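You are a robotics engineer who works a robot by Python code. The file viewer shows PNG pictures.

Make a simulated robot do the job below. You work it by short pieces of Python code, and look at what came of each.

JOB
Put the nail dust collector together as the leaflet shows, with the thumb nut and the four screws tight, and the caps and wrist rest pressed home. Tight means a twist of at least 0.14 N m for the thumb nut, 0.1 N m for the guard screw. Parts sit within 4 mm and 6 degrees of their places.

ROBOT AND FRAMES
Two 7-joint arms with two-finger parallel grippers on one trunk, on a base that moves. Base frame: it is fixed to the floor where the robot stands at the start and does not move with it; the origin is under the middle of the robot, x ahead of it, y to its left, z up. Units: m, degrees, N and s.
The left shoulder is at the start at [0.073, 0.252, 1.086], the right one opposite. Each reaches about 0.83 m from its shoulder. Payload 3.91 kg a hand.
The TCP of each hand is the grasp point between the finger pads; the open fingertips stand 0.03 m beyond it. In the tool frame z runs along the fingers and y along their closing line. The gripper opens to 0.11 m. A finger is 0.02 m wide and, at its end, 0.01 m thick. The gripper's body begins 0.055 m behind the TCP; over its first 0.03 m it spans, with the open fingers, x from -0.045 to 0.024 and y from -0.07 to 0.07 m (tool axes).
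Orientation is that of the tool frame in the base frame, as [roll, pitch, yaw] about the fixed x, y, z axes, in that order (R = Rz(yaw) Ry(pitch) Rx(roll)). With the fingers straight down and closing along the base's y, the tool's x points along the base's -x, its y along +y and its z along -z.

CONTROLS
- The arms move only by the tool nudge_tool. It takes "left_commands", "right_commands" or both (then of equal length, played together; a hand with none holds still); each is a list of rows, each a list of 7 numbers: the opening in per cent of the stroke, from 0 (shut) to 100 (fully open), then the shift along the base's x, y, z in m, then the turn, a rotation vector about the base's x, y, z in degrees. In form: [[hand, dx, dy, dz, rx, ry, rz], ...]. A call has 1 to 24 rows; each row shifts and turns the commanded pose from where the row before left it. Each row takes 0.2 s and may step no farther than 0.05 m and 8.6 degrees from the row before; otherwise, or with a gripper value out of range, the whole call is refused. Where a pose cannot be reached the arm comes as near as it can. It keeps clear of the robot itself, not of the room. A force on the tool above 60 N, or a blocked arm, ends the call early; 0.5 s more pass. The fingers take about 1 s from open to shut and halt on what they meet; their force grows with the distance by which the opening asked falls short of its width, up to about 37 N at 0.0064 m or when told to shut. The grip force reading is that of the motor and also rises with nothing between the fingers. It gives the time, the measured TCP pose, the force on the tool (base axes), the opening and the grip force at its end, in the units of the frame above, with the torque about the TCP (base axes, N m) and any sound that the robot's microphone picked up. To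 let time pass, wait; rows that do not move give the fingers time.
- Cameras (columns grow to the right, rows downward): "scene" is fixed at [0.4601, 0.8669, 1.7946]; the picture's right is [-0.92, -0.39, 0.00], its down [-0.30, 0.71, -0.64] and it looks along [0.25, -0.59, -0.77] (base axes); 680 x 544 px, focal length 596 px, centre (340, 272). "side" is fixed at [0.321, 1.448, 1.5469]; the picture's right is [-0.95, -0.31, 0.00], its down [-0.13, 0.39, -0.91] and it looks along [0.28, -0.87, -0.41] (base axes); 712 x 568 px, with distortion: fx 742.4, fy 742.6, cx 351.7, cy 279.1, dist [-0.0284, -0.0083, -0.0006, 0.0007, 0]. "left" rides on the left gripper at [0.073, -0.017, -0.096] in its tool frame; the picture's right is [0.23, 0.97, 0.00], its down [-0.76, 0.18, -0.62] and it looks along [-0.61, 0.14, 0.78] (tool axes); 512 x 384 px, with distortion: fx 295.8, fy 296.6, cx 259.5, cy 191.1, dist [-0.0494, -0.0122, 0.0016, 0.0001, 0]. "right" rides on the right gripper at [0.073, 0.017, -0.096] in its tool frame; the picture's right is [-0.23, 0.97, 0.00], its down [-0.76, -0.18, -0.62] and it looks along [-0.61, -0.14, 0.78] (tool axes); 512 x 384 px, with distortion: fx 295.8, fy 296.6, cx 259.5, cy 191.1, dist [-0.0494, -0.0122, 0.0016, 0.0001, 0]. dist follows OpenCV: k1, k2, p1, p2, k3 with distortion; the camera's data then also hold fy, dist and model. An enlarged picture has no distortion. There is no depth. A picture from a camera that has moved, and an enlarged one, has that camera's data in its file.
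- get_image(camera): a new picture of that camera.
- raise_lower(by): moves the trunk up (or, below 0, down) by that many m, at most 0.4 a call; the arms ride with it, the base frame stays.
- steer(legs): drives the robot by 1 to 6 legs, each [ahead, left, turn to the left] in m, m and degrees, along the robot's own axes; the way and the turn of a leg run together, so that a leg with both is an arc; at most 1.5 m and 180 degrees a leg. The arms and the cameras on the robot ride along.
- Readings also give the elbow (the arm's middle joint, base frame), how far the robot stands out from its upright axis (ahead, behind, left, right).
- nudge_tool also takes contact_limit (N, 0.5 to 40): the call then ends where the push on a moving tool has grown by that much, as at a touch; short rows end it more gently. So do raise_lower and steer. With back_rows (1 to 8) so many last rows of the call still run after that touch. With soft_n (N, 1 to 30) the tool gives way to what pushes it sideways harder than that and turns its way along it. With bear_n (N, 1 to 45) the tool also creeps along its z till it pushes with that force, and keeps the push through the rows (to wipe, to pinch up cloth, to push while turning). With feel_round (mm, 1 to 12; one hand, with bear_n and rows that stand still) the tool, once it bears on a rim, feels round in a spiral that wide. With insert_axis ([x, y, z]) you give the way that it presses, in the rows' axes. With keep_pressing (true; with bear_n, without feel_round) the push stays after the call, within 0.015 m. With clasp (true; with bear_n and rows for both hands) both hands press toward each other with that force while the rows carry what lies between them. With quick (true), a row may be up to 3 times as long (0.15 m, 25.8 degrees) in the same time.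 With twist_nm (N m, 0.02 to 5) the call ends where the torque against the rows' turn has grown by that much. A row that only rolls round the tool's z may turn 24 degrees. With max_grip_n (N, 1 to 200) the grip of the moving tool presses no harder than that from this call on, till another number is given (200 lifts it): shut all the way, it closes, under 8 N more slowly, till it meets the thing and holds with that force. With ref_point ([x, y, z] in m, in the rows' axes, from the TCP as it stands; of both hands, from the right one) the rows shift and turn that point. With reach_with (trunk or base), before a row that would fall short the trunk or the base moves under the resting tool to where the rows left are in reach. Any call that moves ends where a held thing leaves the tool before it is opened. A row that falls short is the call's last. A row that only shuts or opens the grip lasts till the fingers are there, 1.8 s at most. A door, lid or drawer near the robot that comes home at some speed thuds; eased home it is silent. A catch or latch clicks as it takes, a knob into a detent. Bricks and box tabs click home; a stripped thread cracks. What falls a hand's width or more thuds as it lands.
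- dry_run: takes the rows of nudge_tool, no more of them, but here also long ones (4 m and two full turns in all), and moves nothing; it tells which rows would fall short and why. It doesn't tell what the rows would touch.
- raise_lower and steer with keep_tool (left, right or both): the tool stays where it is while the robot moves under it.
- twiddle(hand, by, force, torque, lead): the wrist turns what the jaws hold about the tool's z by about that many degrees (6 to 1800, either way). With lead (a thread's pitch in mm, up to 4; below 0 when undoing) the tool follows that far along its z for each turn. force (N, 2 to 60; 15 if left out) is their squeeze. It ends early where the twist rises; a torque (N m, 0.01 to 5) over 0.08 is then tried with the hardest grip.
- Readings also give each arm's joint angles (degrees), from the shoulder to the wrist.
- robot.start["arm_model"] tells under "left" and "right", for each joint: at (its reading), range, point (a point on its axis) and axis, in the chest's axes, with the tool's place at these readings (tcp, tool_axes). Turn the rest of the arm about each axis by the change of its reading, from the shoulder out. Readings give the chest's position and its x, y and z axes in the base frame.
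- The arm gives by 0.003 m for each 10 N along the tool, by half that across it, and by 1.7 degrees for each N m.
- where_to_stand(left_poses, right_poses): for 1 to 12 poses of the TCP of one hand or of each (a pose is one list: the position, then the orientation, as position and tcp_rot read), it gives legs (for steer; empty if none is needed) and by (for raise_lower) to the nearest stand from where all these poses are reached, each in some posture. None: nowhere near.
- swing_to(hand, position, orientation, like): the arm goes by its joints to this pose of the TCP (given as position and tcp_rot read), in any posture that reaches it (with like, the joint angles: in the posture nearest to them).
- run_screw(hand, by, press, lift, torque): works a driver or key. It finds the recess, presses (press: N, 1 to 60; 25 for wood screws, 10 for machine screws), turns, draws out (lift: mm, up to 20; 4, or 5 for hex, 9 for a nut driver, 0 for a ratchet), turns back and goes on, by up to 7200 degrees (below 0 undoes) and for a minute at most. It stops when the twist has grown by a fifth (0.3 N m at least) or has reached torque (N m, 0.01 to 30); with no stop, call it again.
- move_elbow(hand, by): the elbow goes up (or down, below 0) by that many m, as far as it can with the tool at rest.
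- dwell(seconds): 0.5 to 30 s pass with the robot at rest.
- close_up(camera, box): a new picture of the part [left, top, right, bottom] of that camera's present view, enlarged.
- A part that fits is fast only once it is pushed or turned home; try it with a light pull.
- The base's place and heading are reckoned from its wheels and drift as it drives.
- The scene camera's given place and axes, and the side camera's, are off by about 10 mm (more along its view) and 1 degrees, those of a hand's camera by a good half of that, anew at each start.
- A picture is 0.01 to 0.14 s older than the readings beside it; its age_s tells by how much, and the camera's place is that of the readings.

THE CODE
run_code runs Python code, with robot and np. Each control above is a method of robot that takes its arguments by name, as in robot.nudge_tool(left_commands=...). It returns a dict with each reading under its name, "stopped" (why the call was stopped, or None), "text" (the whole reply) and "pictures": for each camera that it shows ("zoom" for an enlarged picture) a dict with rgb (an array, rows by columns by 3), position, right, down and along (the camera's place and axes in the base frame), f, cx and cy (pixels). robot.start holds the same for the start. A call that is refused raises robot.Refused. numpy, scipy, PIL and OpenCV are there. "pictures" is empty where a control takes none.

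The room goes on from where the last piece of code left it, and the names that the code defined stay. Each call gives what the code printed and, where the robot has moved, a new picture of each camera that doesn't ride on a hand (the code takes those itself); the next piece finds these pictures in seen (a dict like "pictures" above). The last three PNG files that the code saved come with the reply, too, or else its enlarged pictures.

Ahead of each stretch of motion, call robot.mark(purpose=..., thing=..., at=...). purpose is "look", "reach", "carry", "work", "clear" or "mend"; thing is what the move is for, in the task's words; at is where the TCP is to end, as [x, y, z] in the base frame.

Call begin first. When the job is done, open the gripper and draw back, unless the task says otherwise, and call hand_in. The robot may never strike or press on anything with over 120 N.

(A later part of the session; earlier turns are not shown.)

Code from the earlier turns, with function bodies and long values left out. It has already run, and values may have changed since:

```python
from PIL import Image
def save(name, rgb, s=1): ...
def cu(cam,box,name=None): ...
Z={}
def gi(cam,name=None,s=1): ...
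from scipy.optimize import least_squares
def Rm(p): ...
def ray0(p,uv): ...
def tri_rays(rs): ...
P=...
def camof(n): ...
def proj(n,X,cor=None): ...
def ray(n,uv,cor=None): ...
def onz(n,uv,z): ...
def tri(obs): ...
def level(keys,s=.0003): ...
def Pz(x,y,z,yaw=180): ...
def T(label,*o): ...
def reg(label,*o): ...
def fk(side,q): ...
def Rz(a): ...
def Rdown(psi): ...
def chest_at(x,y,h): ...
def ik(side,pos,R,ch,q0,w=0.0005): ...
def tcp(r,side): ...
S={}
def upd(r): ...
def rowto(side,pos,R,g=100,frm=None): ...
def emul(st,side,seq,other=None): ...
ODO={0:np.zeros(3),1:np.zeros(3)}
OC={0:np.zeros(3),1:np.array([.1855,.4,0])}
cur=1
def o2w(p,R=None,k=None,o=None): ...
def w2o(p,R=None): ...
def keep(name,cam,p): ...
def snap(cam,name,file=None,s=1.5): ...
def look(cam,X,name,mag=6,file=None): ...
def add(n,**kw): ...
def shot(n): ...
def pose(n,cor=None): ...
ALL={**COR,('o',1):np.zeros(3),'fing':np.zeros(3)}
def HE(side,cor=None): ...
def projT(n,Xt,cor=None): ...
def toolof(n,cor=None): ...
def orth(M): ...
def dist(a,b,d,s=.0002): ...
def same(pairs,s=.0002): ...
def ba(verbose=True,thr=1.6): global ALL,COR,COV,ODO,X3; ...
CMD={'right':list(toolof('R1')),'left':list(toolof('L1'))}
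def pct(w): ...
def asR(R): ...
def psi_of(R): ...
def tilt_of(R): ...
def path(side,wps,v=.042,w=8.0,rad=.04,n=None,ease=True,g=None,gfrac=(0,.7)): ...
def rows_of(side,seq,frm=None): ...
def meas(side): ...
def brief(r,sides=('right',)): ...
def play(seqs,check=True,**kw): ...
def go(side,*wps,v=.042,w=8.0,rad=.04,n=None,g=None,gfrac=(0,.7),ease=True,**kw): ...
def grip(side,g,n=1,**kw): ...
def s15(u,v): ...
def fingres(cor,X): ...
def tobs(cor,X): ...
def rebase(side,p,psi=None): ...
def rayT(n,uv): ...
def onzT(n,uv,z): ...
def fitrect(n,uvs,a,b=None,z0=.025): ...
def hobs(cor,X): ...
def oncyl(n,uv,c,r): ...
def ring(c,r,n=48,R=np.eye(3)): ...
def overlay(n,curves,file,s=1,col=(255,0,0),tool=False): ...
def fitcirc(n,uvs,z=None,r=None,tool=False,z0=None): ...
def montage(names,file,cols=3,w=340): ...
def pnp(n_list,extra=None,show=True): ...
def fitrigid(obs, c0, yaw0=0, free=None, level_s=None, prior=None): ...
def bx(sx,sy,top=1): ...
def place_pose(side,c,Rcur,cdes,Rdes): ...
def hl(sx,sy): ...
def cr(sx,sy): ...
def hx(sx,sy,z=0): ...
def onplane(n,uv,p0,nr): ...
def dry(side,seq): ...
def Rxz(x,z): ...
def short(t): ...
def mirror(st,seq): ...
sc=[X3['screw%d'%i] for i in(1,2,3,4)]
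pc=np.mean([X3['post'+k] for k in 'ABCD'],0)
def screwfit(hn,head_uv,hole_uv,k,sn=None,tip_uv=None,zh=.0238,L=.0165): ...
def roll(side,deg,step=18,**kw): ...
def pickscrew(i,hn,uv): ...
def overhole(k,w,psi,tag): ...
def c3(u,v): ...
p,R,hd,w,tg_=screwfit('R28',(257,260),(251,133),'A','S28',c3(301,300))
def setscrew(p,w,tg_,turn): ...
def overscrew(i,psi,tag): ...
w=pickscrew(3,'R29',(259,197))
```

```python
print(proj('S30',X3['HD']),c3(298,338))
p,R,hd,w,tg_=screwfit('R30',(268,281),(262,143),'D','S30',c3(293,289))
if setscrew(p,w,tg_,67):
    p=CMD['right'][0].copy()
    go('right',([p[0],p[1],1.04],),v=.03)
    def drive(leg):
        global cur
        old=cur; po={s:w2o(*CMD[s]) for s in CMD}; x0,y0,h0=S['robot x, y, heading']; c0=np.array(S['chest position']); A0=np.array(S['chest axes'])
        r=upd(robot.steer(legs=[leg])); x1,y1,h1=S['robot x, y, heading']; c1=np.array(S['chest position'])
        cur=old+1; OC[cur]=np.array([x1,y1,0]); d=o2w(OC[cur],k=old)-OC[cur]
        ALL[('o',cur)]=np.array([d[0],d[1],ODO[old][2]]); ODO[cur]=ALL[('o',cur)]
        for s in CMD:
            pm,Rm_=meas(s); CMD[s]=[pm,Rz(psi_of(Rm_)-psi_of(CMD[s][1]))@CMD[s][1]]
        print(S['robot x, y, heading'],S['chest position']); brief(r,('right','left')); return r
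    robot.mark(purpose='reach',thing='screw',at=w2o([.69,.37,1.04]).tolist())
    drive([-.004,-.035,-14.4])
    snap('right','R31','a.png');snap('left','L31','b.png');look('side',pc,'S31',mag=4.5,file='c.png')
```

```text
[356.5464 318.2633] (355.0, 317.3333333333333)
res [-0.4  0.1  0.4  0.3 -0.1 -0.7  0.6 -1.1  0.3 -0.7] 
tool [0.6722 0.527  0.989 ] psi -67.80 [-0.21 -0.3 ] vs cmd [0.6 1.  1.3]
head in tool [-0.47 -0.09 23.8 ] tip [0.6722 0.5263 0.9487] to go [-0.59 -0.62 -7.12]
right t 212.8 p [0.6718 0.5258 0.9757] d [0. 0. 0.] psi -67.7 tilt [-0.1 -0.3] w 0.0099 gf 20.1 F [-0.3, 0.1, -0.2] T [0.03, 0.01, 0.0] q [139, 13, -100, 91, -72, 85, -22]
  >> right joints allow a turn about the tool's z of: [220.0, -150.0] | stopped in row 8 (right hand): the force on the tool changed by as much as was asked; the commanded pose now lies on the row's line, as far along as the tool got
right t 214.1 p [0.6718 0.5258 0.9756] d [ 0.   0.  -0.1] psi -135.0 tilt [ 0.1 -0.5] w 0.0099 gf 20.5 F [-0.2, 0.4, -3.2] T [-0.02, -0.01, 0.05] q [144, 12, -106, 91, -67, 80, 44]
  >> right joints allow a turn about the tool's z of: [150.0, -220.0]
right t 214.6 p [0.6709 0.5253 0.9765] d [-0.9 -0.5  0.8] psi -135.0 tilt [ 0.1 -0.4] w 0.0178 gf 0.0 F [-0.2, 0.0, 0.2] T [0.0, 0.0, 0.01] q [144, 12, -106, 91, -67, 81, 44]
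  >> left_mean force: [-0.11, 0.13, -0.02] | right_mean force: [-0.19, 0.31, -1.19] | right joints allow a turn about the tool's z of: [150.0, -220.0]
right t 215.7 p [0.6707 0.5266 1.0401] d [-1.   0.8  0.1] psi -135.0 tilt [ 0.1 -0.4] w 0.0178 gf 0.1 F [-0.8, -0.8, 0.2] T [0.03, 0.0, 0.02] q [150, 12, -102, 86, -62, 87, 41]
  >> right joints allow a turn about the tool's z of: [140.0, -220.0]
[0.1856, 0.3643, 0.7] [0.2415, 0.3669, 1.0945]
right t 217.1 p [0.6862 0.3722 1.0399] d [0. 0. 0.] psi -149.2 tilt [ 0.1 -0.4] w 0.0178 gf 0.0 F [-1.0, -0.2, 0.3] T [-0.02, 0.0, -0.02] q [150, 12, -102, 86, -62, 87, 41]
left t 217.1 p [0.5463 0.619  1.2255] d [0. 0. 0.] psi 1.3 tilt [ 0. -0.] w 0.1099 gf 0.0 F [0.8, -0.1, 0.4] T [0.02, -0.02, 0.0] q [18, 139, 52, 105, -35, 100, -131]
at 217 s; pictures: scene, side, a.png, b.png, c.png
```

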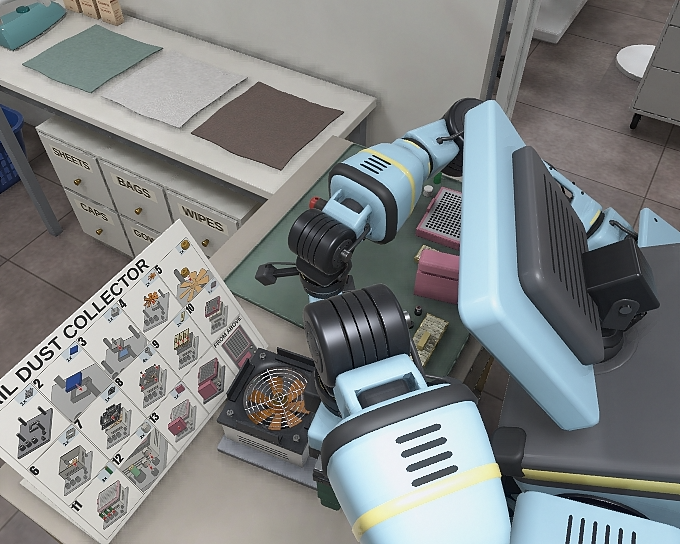

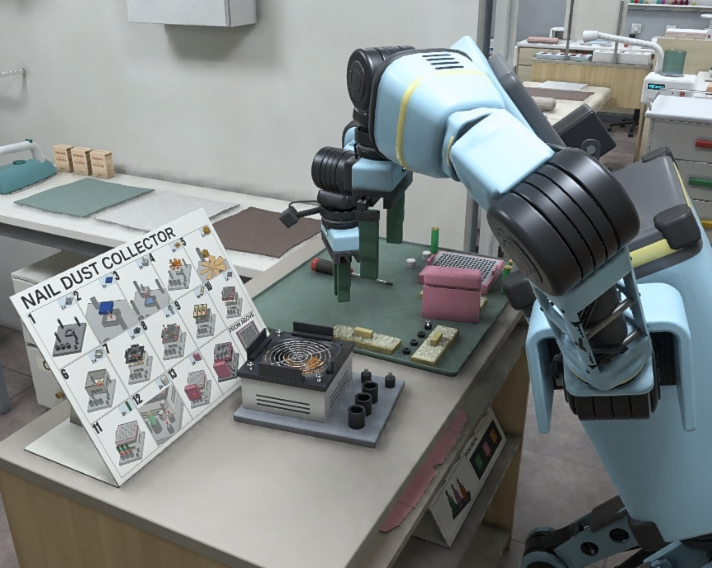

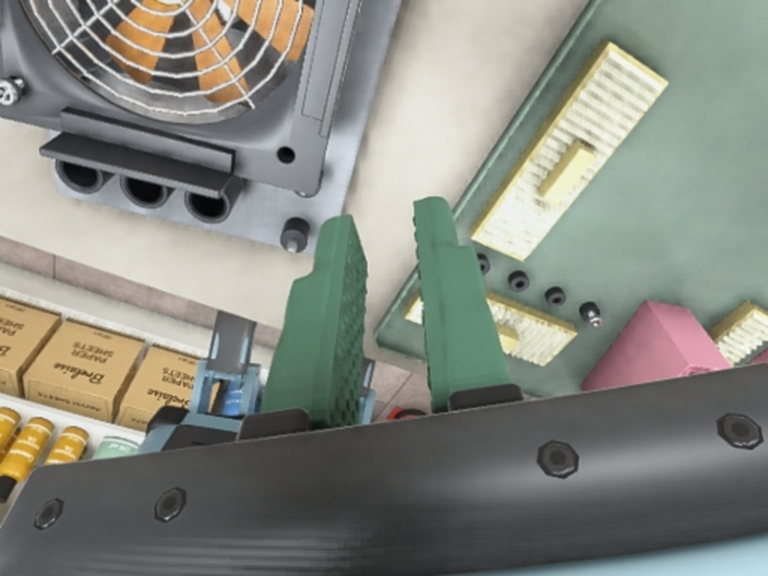

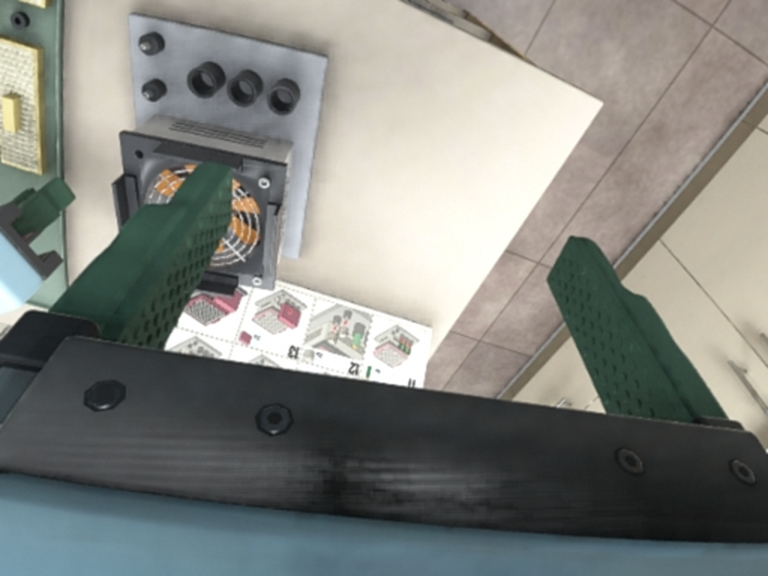

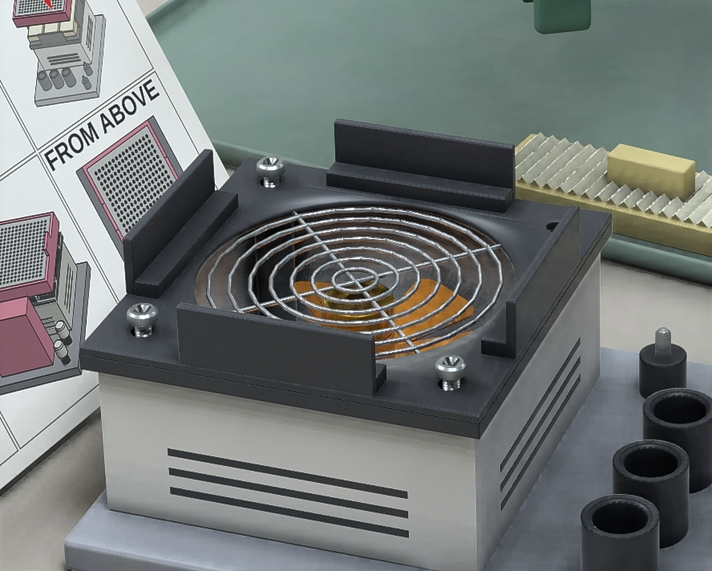

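```python
keep('R31_a','right',cu('right',[120,80,240,170],'a.png'));keep('R31_b','right',cu('right',[315,150,435,240],'b.png'));keep('L31_a','left',cu('left',[70,15,220,130],'c.png'))
for n,ks in(('R31_a',['HB','KB','pin2','tube1']),('R31_b',['screw4','f1d','wrL']),('L31_a',['pin1','pin2','tube1','tube2','tube3','HB','KB','KD'])): print(n,{k:proj(n,X3[k]).round(0).tolist() for k in ks})
```

```text
R31_a {'HB': [312.0, 93.0], 'KB': [394.0, 212.0], 'pin2': [325.0, 361.0], 'tube1': [88.0, 229.0]}
R31_b {'screw4': [347.0, 271.0], 'f1d': [290.0, 307.0], 'wrL': [490.0, 208.0]}
L31_a {'pin1': [104.0, 168.0], 'pin2': [93.0, 63.0], 'tube1': [224.0, 146.0], 'tube2': [310.0, 167.0], 'tube3': [393.0, 187.0], 'HB': [92.0, 293.0], 'KB': [45.0, 246.0], 'KD': [406.0, 326.0]}
at 217 s; pictures: a.png, b.png, c.png
```

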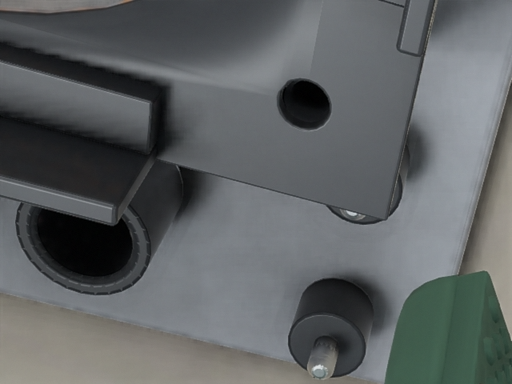

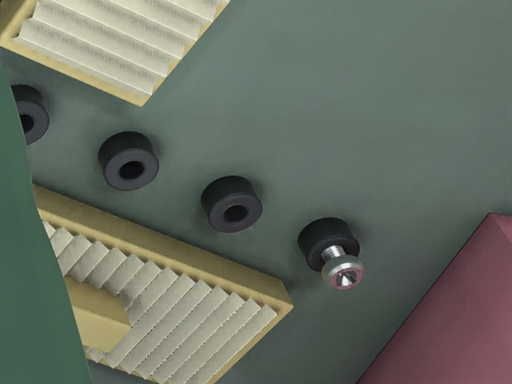

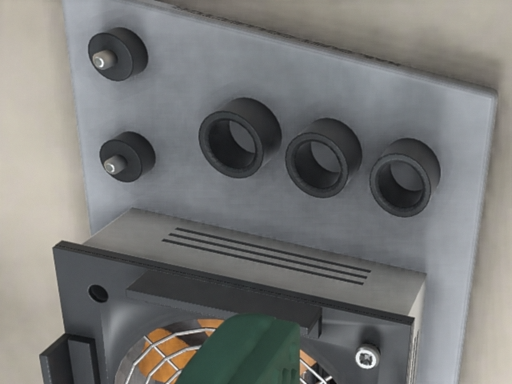

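```python
add('R31_a',HB=(304,104),KB=(387,220),pin2=(319,371),pin1=(352,213),tube1=(84,238))
add('R31_b',screw4=(345,277),f1d=(293,308),wrL=(489,212))
add('L31_a',pin1=(109,168),pin2=(98,62),tube1=(230,145),tube2=(316,165),tube3=(400,185),HB=(98,293),KB=(53,246),KD=(412,324))
def fitodo(names,k=None):
    k=k or cur
    for n in names: pose(n)
    shots=list({Z[n]['_s'] for n in names}); obs=[(n,q,(u,v),np.hypot(.8,.0003*Z[n]['f']/np.linalg.norm(X3[q]-Z[n]['position']))) for q in P if q in X3 for n,u,v in P[q] if n in names]
    old=ALL[('o',k)].copy()
    def mk(x): return {**ALL,('o',k):x[:3],**{s:x[3+6*i:9+6*i] for i,s in enumerate(shots)}}
    def f(x):
        cor=mk(x); r=[(proj(n,X3[q],cor)-uv)/sg for n,q,uv,sg in obs]
        for s in shots: r+=[cor[s][:3]/np.radians(.12),cor[s][3:]/.0006]
        return np.concatenate(r)
    o=least_squares(f,np.r_[old,np.zeros(6*len(shots))],x_scale=.001,loss='soft_l1',f_scale=2)
    po={s:w2o(*CMD[s]) for s in CMD}
    ALL.update(mk(o.x)); ODO[k]=ALL[('o',k)]
    for s in CMD: CMD[s]=list(o2w(*po[s]))
    print('odo',old[:2]*1e3,np.degrees(old[2]),'->',o.x[:2]*1e3,np.degrees(o.x[2]),'res',o.fun.round(1))
fitodo(['R31_a','R31_b','L31_a'])
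for s_,n in(('right','R31_a'),('left','L31_a')):
    p,R=toolof(n); print(p,CMD[s_][0],psi_of(R),psi_of(CMD[s_][1])); rebase(s_,p,psi_of(R))
s_=X3['screw4']
robot.mark(purpose='reach',thing='screw',at=w2o(s_+[0,0,.025]).tolist())
go('right',([s_[0],s_[1],1.03],-75),([s_[0],s_[1],.925],),rad=.04,g=pct(.017))
snap('right','R32','b.png');look('right',s_,'R32_a',mag=4,file='a.png');look('side',s_+[-.02,0,.055],'S32',file='c.png')
```

```text
odo [7.1995 6.2772] 0.502858655417508 -> [8.4353 7.1609] 0.19400900925076742 res [ 0.4 -1.4  1.  -0.8  0.7  0.1  1.7 -3.7  0.6 -0.1 -0.4  1.2 -0.  -0.2 -0.4  0.1 -1.1  0.1 -2.8  3.2  0.4 -0.6 -0.7  0.1  0.7 -0.2 -0.6  1.2 -1.4 -0.2  0.3
  0.1 -0.5  0.3 -0.6 -0.2 -0.6 -0.2  0.8 -1.1 -0.1  0.2  0.6 -0.7]
[0.6867 0.3684 1.0401] [0.6874 0.3704 1.0399] -149.52383951868904 -149.50599099074924
[0.548 0.617 1.226] [0.5489 0.618  1.2255] 0.8300652048580986 0.9940090092507763
right t 220.4 p [0.5808 0.1612 0.9245] d [ 2.1 -0.3 -0.5] psi -74.9 tilt [0.1 0.1] w 0.0168 gf 0.1 F [-1.2, -0.1, -0.8] T [-0.02, 0.02, 0.0] q [136, 55, -101, 132, -82, 85, -28]
  >> right joints allow a turn about the tool's z of: [200.0, -140.0]
at 220 s; pictures: scene, side, b.png, a.png, c.png
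```

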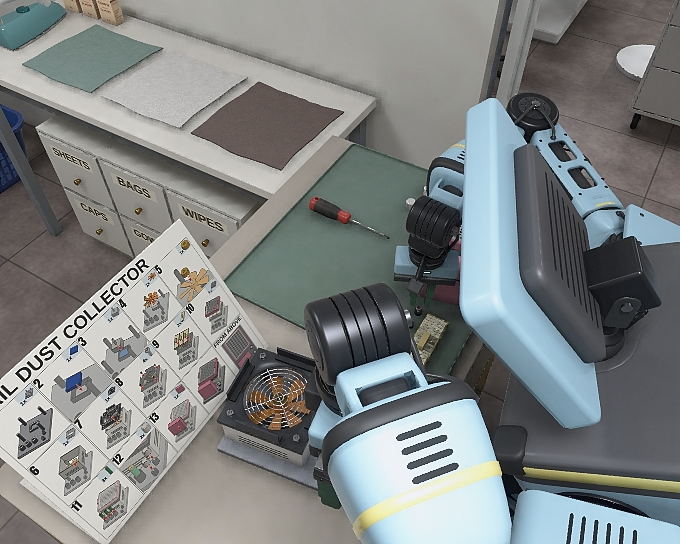

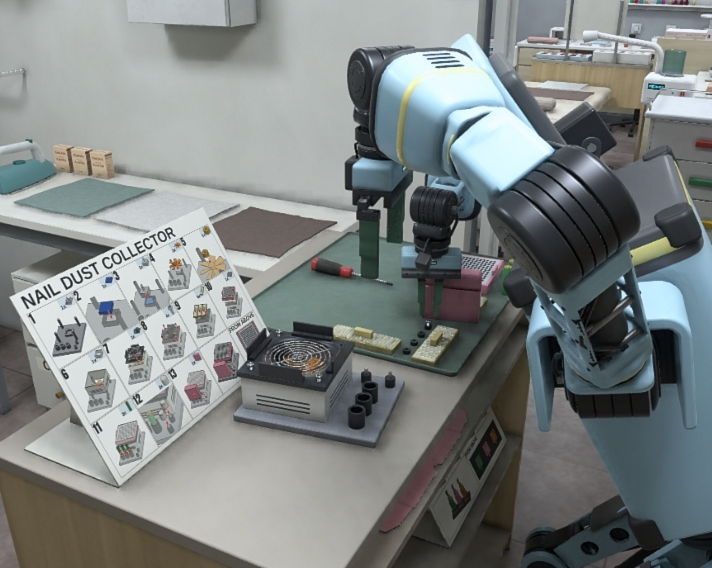

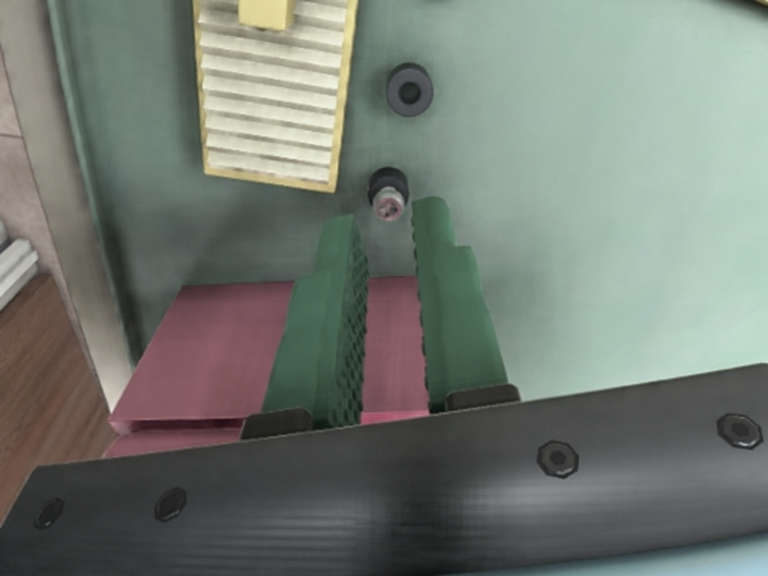

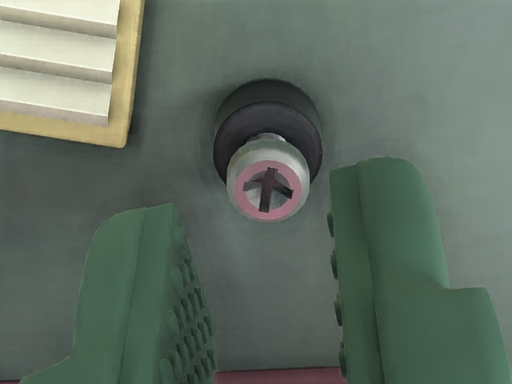

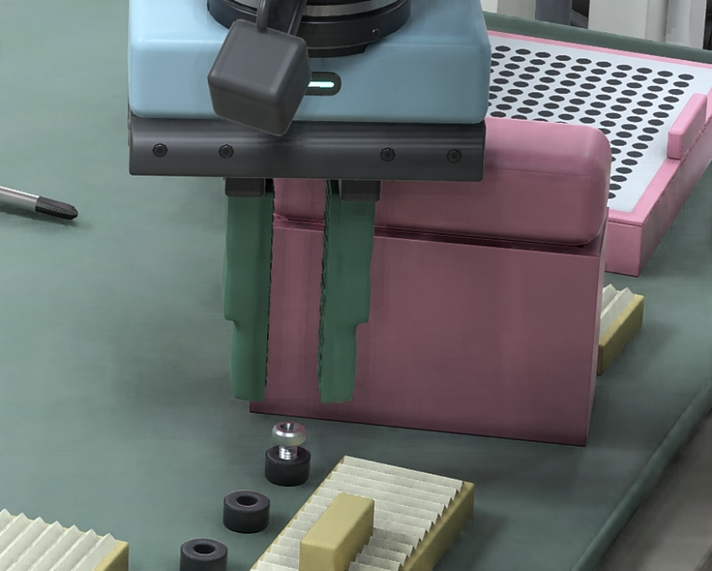

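```python
add('R32_a',screw4=(268,190),f1d=(126,148)); p,R=pnp(['R32_a']); w=onz('R32_a',(268,190),.8812); print(R.T@(w-p),R.T@(X3['f1d']-w),X3['f1d'])
assert np.linalg.norm(w-X3['screw4'])<.002
rebase('right',p)
r=go('right',([w[0],w[1],.916],),([w[0],w[1],.9060],),v=.005,g=pct(.015),gfrac=(0,.4),contact_limit=3)
if not r['stopped']:
    grip('right',0,max_grip_n=18)
    overhole('B',w,15,'33')
```

```text
res [ 1.4  0.9 -3.4 -0.9  0.   0.7 -0.4 -2.4  0.3  0.6] 
tool [0.5786 0.1614 0.9257] psi -75.00 [-0.11  0.07] vs cmd [-0.2 -0.1  0.7]
[ 0.0005 -0.      0.0445] [ 0.009  -0.0178  0.0033] [0.5588 0.1659 0.878 ]
right t 222.2 p [0.5786 0.1644 0.9085] d [0. 0. 0.] psi -74.9 tilt [0.  0.2] w 0.0147 gf 0.0 F [-0.1, 0.1, -0.1] T [-0.03, 0.02, -0.04] q [134, 55, -102, 133, -85, 84, -27]
  >> right joints allow a turn about the tool's z of: [200.0, -140.0] | stopped in row 6 (right hand): the force on the tool changed by as much as was asked; the commanded pose now lies on the row's line, as far along as the tool got
at 222 s; pictures: scene, side
```

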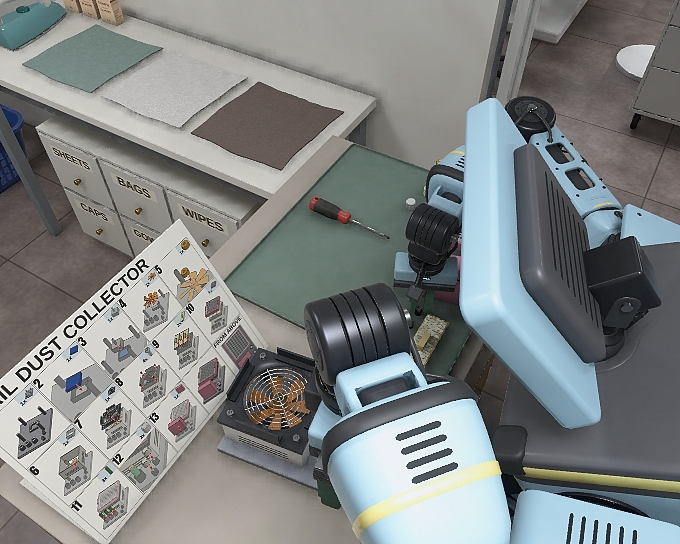

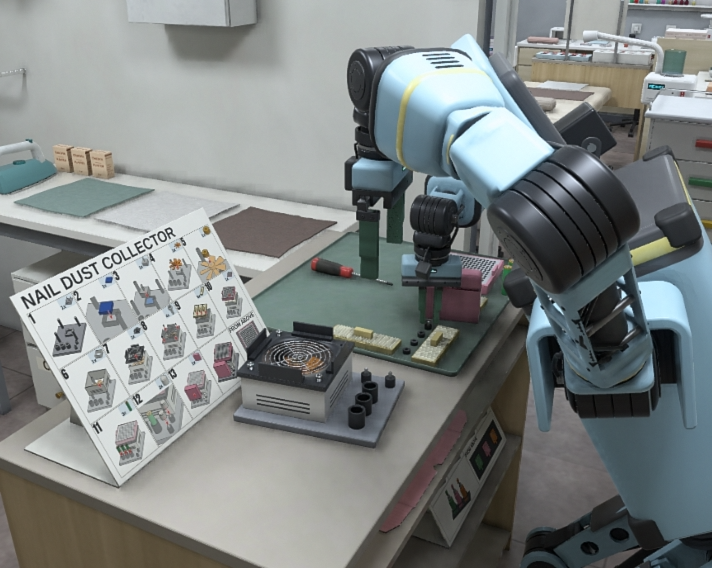

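```python
look('right',w,'R32_b',mag=4,file='a.png');look('side',w+[-.0,0,.02],'S32b',file='b.png')
print(X3['f1a'],X3['f1b'],X3['f1c'],X3['f1d'])
```

```text
[0.579  0.3005 0.876 ] [0.5348 0.3056 0.8768] [0.5155 0.1703 0.8752] [0.5588 0.1659 0.878 ]
at 222 s; pictures: a.png, b.png
```

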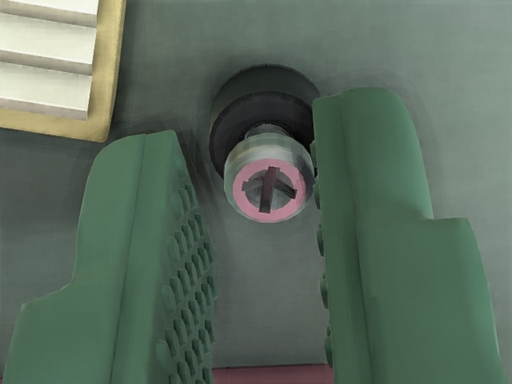

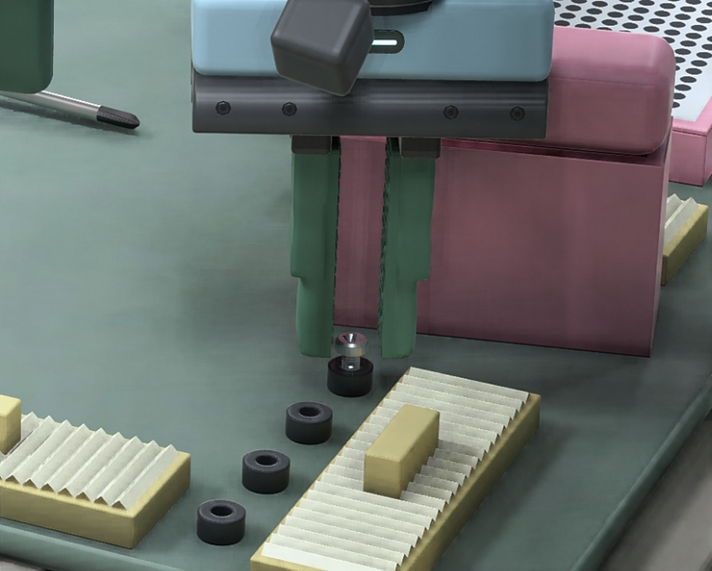

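```python
add('R32_b',screw4=(269,191)); p,R=pnp(['R32_b'])
w=onz('R32_b',(269,191),.8812); fc=onz('R32_b',(106,142),.877); print(R.T@(w-p),R.T@(fc-p),R.T@(onz('R32_b',(122,0),.877)-p),R.T@(onz('R32_b',(0,127),.877)-p),fc)
```

```text
res [-0.4  0.2 -0.2  0.3 -0.2 -1.  -0.4  0.3] 
tool [0.578  0.1614 0.9085] psi -75.12 [-0.09  0.  ] vs cmd [-0.6 -2.9 -0. ]
[0.     0.0009 0.0273] [ 0.0086 -0.0171  0.0315] [ 0.0252 -0.0099  0.0315] [ 0.0134 -0.0287  0.0315] [0.5592 0.1654 0.877 ]
at 222 s; pictures: none, as the robot has not moved
```

```python
rebase('right',p); t=p+R@[-.0005,.001,0]
robot.mark(purpose='reach',thing='screw',at=w2o([t[0],t[1],.9055]).tolist())
r=play({'right':[(t,CMD['right'][1],pct(.0115)),(t,CMD['right'][1],pct(.0115)),(np.array([t[0],t[1],.907]),CMD['right'][1],pct(.0115)),(np.array([t[0],t[1],.9054]),CMD['right'][1],pct(.0115))]},contact_limit=4)
if not r['stopped']:
    grip('right',0,max_grip_n=18)
    overhole('B',t,15,'33')
```

```text
right t 223.3 p [0.5803 0.1624 0.9066] d [1.3 1.2 1.2] psi -74.9 tilt [0.1 0. ] w 0.0122 gf 0.1 F [0.7, 0.2, 2.6] T [-0.12, 0.02, -0.05] q [133, 55, -102, 133, -86, 84, -27]
  >> right joints allow a turn about the tool's z of: [200.0, -140.0]
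right t 223.9 p [0.5801 0.1624 0.9066] d [1.1 1.2 1.2] psi -75.0 tilt [0.6 0.1] w 0.0095 gf 19.1 F [0.2, -0.3, 2.7] T [-0.05, 0.04, 0.02] q [133, 55, -102, 133, -86, 84, -27]
  >> left_mean force: [-0.17, -0.07, -0.02] | right_mean force: [0.05, -0.15, 2.79] | right joints allow a turn about the tool's z of: [200.0, -140.0]
right t 227.7 p [0.6743 0.4127 0.9879] d [2.3 1.8 0.3] psi 15.0 tilt [-0.   0.1] w 0.0095 gf 19.1 F [-0.8, 0.7, -0.6] T [-0.02, -0.03, 0.03] q [132, 7, -88, 87, -79, 94, -114]
  >> right joints allow a turn about the tool's z of: [310.0, -60.0]
at 228 s; pictures: scene, side, a.png, b.png
```

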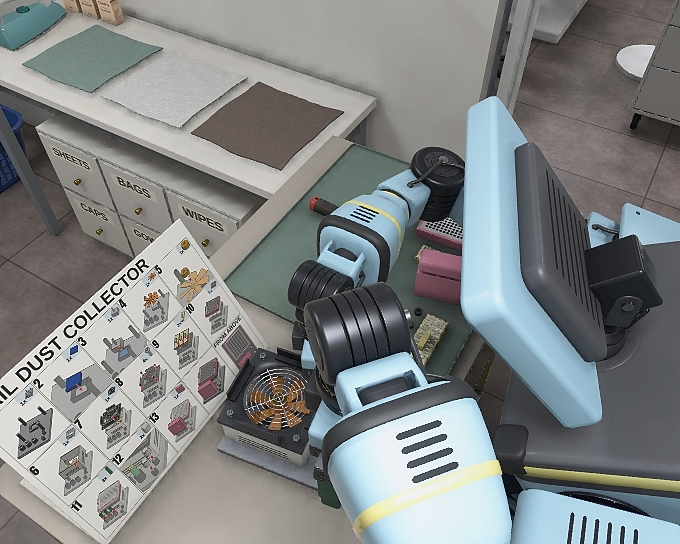

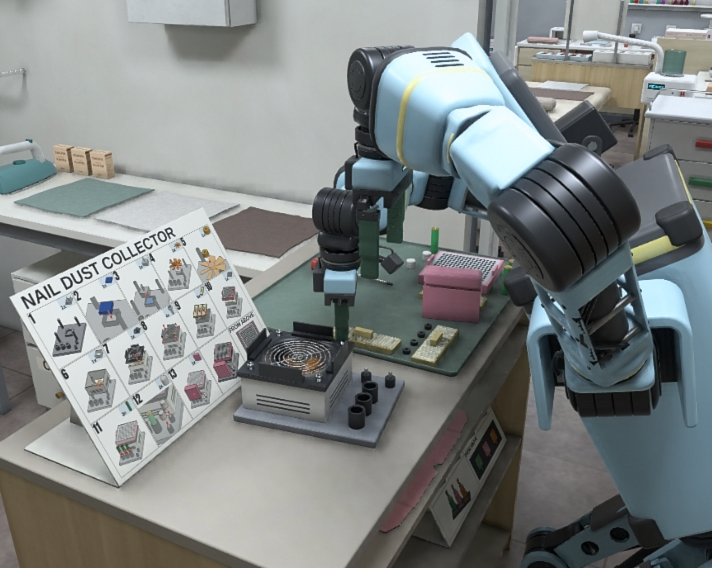

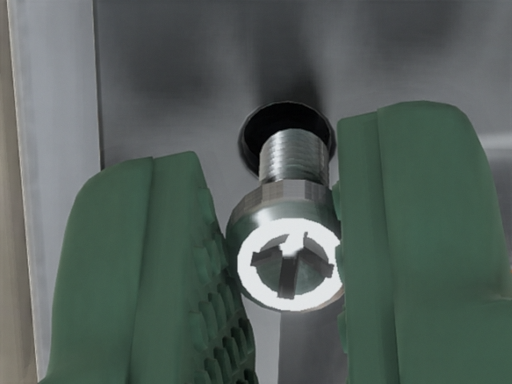

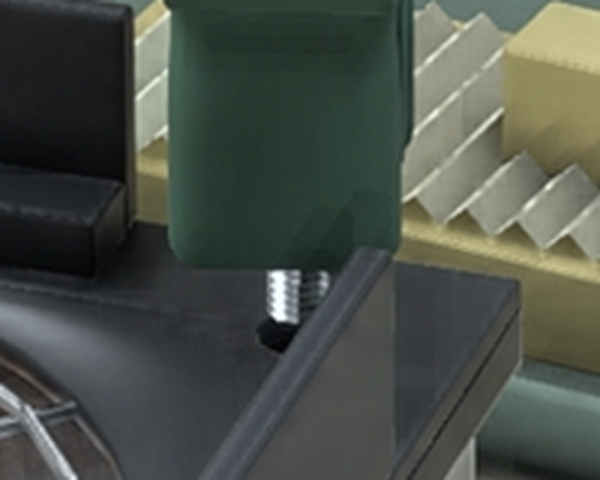

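```python
print(proj('S33',X3['HB']),c3(299,334))
p,R,hd,w,tg_=screwfit('R33',(292,264),(287,143),'B','S33',c3(298,314),zh=.0252)
d=(tg_-w)*[1,1,0]
def setscrew(p,w,tg_,turn,zmax):
    d=(tg_-w)*[1,1,0]; assert np.linalg.norm(d)<.002
    rebase('right',p); t=p+d; z0=meas('right')[0][2]
    r=go('right',(t-[0,0,.001],),([t[0],t[1],.9752],),v=.002,rad=.001,contact_limit=2.5)
    z=meas('right')[0][2]
    if z>zmax: print('stopped high'); return False
    robot.mark(purpose='work',thing='screw',at=w2o(CMD['right'][0]).tolist())
    roll('right',turn); p=CMD['right'][0].copy()
    robot.mark(purpose='clear',thing='screw',at=w2o([p[0],p[1],1.02]).tolist())
    grip('right',pct(.018)); return True
ok=setscrew(p,w,tg_,60,.9795)
# the driver, from the stored pictures
print('collar',tri([('a1',598,221),('a2',604,265)]),tri([('a1',598,221),('S2',521,237)]))
print('tip',tri([('g1',481,88),('S32b',139,126)]),tri([('R11',*s15(497,194)),('R2',*s15(90,315)),('R20',*s15(273,210)),('g1',481,88),('S32b',139,126)]))
save('a.png',Z['A_drv']['rgb']);save('b.png',Z['B_drv']['rgb'])
```

```text
[356.8486 315.716 ] (355.3333333333333, 316.0)
res [-0.9 -0.3 -0.7  0.4 -0.4 -0.3 -3.  -1.7  0.3 -0.7] 
tool [0.6723 0.4117 0.9874] psi 14.88 [ 0.08 -0.13] vs cmd [ 0.3  0.9 -0.2]
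head in tool [ 0.17 -0.15 25.2 ] tip [0.6722 0.4114 0.9457] to go [-0.24 -0.84 -4.22]
right t 229.8 p [0.6719 0.4118 0.9775] d [0. 0. 0.] psi 15.0 tilt [0.1 0. ] w 0.0095 gf 18.8 F [0.3, 0.3, -0.1] T [-0.04, 0.0, -0.02] q [131, 7, -89, 88, -80, 93, -113]
  >> right joints allow a turn about the tool's z of: [310.0, -60.0] | stopped in row 8 (right hand): the force on the tool changed by as much as was asked; the commanded pose now lies on the row's line, as far along as the tool got
right t 230.9 p [0.6717 0.4116 0.9773] d [-0.2 -0.2 -0.2] psi -45.1 tilt [ 0.3 -0. ] w 0.0095 gf 19.0 F [0.2, -0.8, 0.0] T [-0.01, -0.01, 0.02] q [134, 8, -92, 88, -77, 90, -54]
  >> right joints allow a turn about the tool's z of: [250.0, -120.0]
right t 231.5 p [0.6717 0.4116 0.9774] d [-0.2 -0.2 -0.1] psi -45.1 tilt [ 0.3 -0. ] w 0.0179 gf 0.1 F [-0.7, 0.0, 0.2] T [-0.03, 0.0, 0.01] q [134, 8, -92, 88, -77, 90, -54]
  >> left_mean force: [0.09, 0.1, 0.04] | right_mean force: [-0.07, -0.22, -0.05] | right joints allow a turn about the tool's z of: [250.0, -120.0]
collar (array([ 0.796 , -0.0232,  0.8744]), [6.842471111382715e-05, 6.842471111385767e-05]) (array([ 0.795 , -0.0205,  0.8772]), [2.224950979619116e-05, 2.2249509796404835e-05])
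tip (array([ 0.6957, -0.0076,  0.8678]), [0.00012202334481290586, 0.0001220233448128177]) (array([ 0.6954, -0.0065,  0.8692]), [0.00016952595898392036, 0.001132618070885626, 0.0003040545585384241, 0.00018671805129487384, 0.0008093772989587334])
at 232 s; pictures: scene, side, a.png, b.png
```

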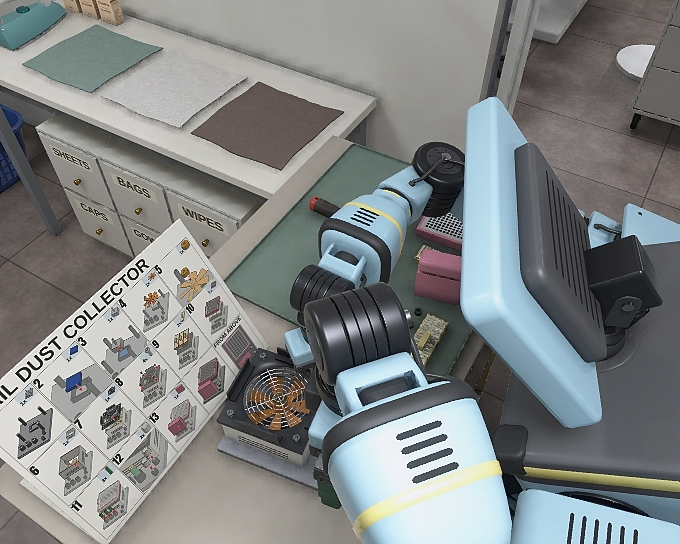

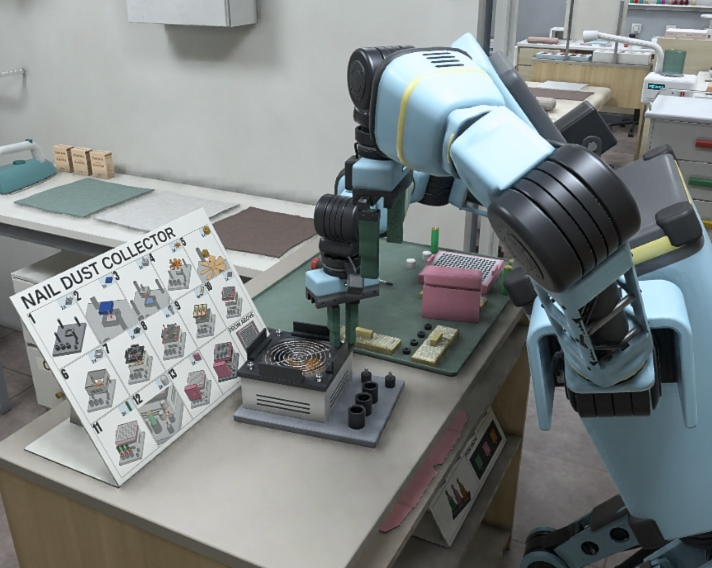

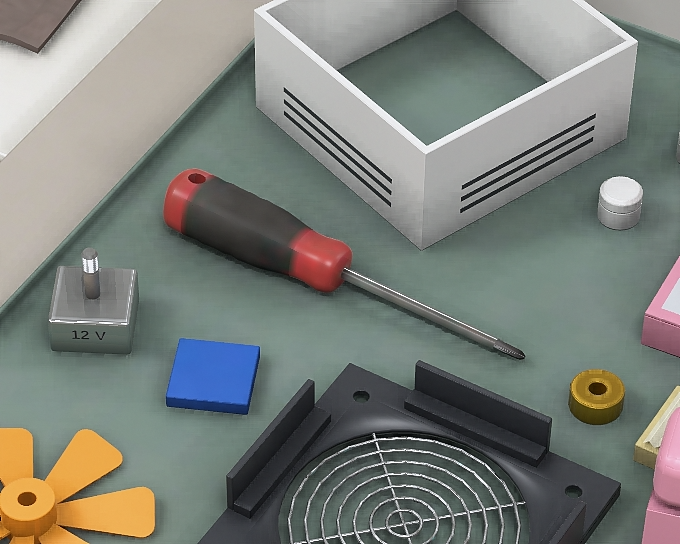

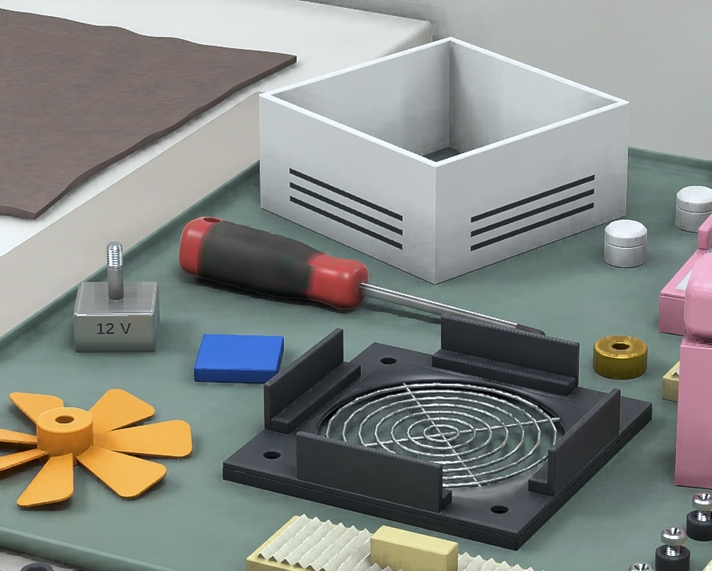

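```python
dt=np.array([.6955,-.007,.868]); dc=np.array([.7955,-.022,.8762]); da=(dc-dt)/np.linalg.norm(dc-dt)
Rg_=Rxz(da,np.array([0,0,-1.])+da*da[2]); print(psi_of(Rg_),tilt_of(Rg_))
gp=dc+da*.012; tg0=gp-Rg_[:,2]*.022; print(tg0)
p=CMD['right'][0].copy()
if psi_of(Rg_)>0: mid=Rdown(-120)
robot.mark(purpose='reach',thing='screwdriver',at=w2o(tg0).tolist())
go('right',([p[0],p[1],1.03],),([.74,.19,1.03],-120),([tg0[0],tg0[1],1.0],Rg_),(tg0-Rg_[:,2]*.04,),rad=.03,g=pct(.044),gfrac=(.25,.8))
snap('right','R34','a.png');look('side',gp+[0,0,.01],'S34',file='b.png');look('scene',gp,'C34',file='c.png')
```

```text
171.46923439005187 [ 4.5802 -0.687 ]
[ 0.8056 -0.0235  0.8991]
right t 236.3 p [ 0.8025 -0.0237  0.938 ] d [ 0.1 -0.7 -1. ] psi 171.6 tilt [ 4.4 -0.8] w 0.0441 gf 0.0 F [0.0, -0.2, 0.6] T [-0.01, -0.01, 0.02] q [135, 52, -105, 77, -83, 84, 33]
  >> right joints allow a turn about the tool's z of: [140.0, -200.0]
at 236 s; pictures: scene, side, a.png, b.png, c.png
```

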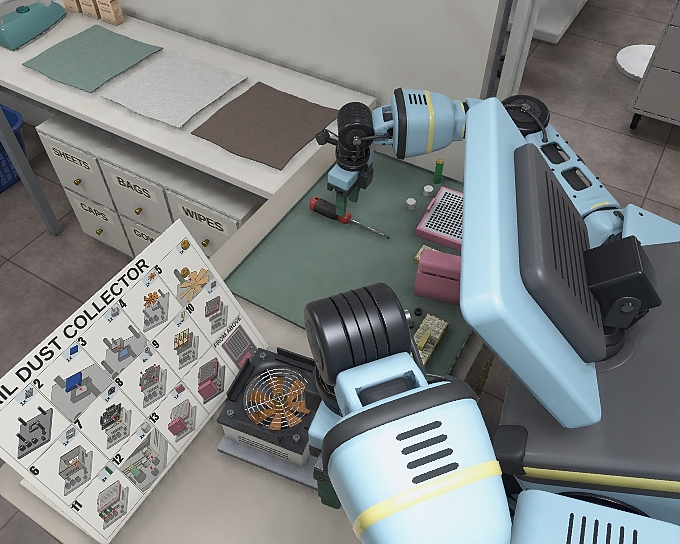

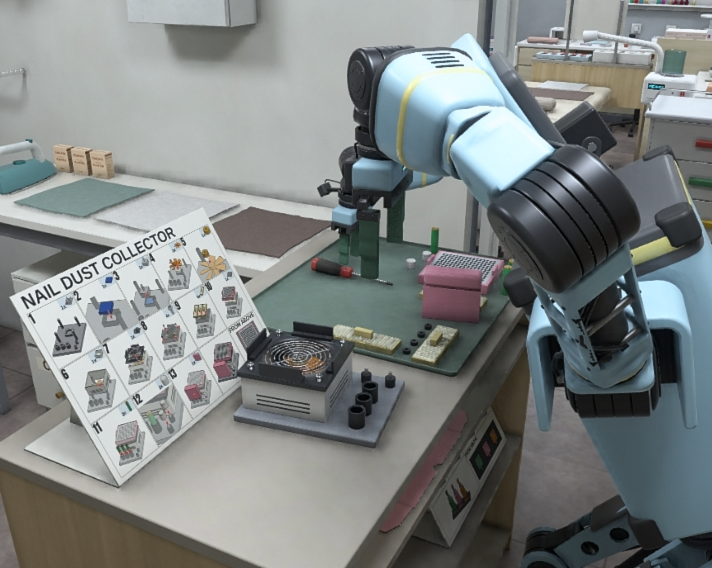

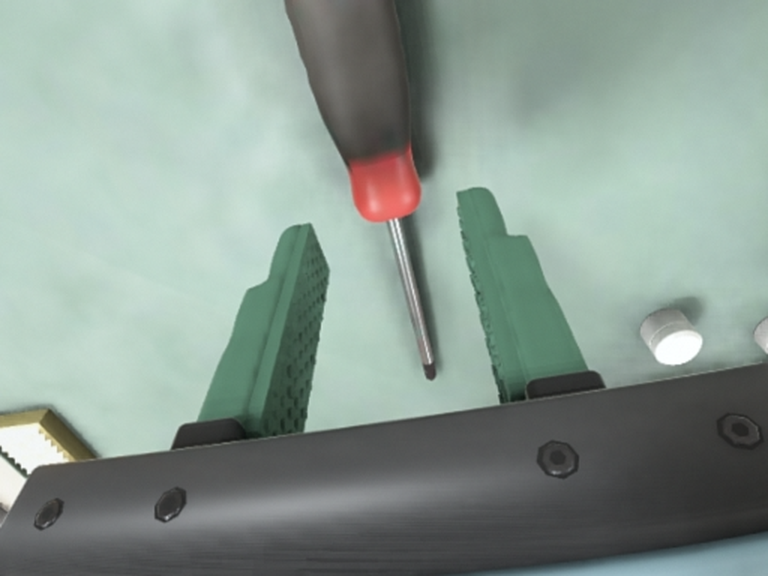

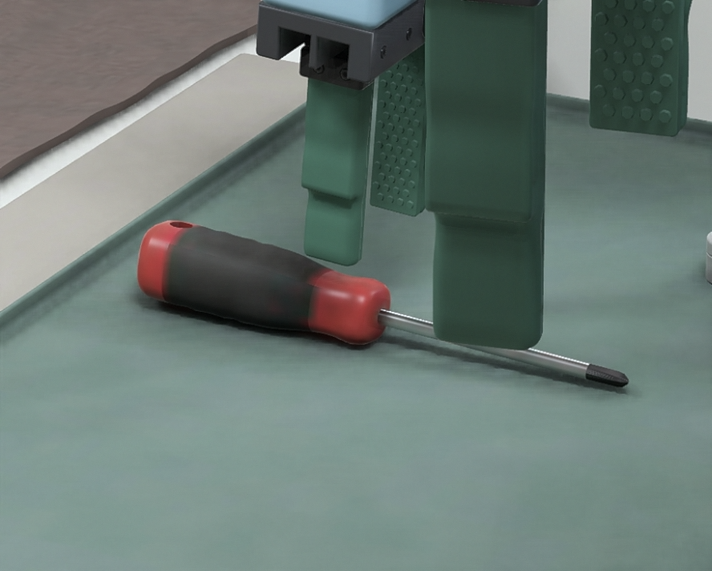

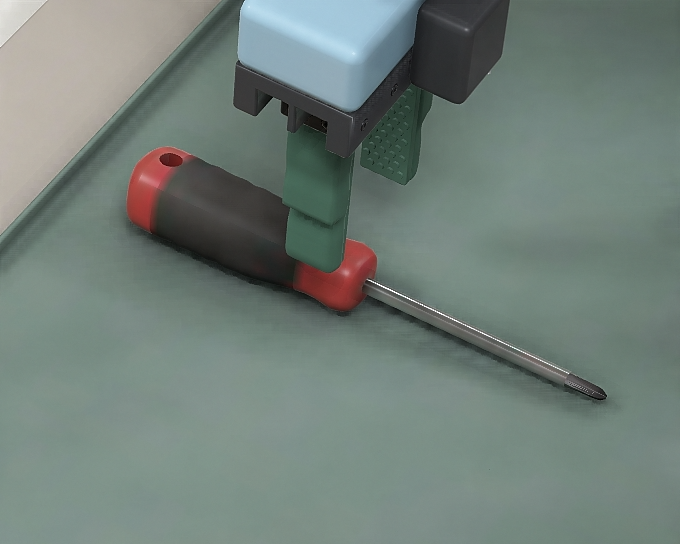

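```python
add('R34',cap1=s15(678,348)); p,R=pnp(['R34'])
dt,e=tri([('C34',607,397),('S34',628,382),('R34',*s15(432,380))]); print(dt,e)
dc,e=tri([('C34',366,286),('S34',382,317)]); print(dc,e)
for uv in[(395,222),(428,360)]:
    o,d=ray('R34',s15(*uv)); n_=np.cross(d,dc-dt); print('miss',(o-dt)@n_/np.linalg.norm(n_))
da=(dc-dt)/np.linalg.norm(dc-dt); print(da,np.linalg.norm(dc-dt)); Rd=Rxz([0,0,1],da)
PROF=[(.003,.011),(.008,.013),(.024,.011),(.045,.0145),(.07,.0155),(.09,.0155),(.099,.012)]
cur_=[ring(dc+da*s_,r,32,Rd) for s_,r in PROF]
overlay('S34',cur_,'a.png',s=2);Image.open('a.png').crop((220,380,860,760)).save('a.png');overlay('R34',cur_,'b.png',s=2);Image.open('b.png').crop((300,0,700,400)).save('b.png');overlay('a1',cur_,'c.png',s=2);Image.open('c.png').crop((680,120,1280,540)).save('c.png')
```

```text
res [ 0.4 -0.5 -0.2 -0.3  0.4  0.4 -0.6 -0.2] 
tool [ 0.8023 -0.0248  0.9388] psi 171.49 [ 4.34 -0.76] vs cmd [-0.1 -1.8 -0.1]
[ 0.6953 -0.0061  0.8695] [0.0003966578393645678, 0.00015853491527301506, 0.00024856476645098157]
[ 0.7962 -0.0224  0.8754] [0.00011996956155725673, 0.00011996956155727643]
miss 0.000524259252219954
miss 0.0002611821902339238
[ 0.9856 -0.1592  0.0579] 0.10247067038930134
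at 236 s; pictures: a.png, b.png, c.png
```

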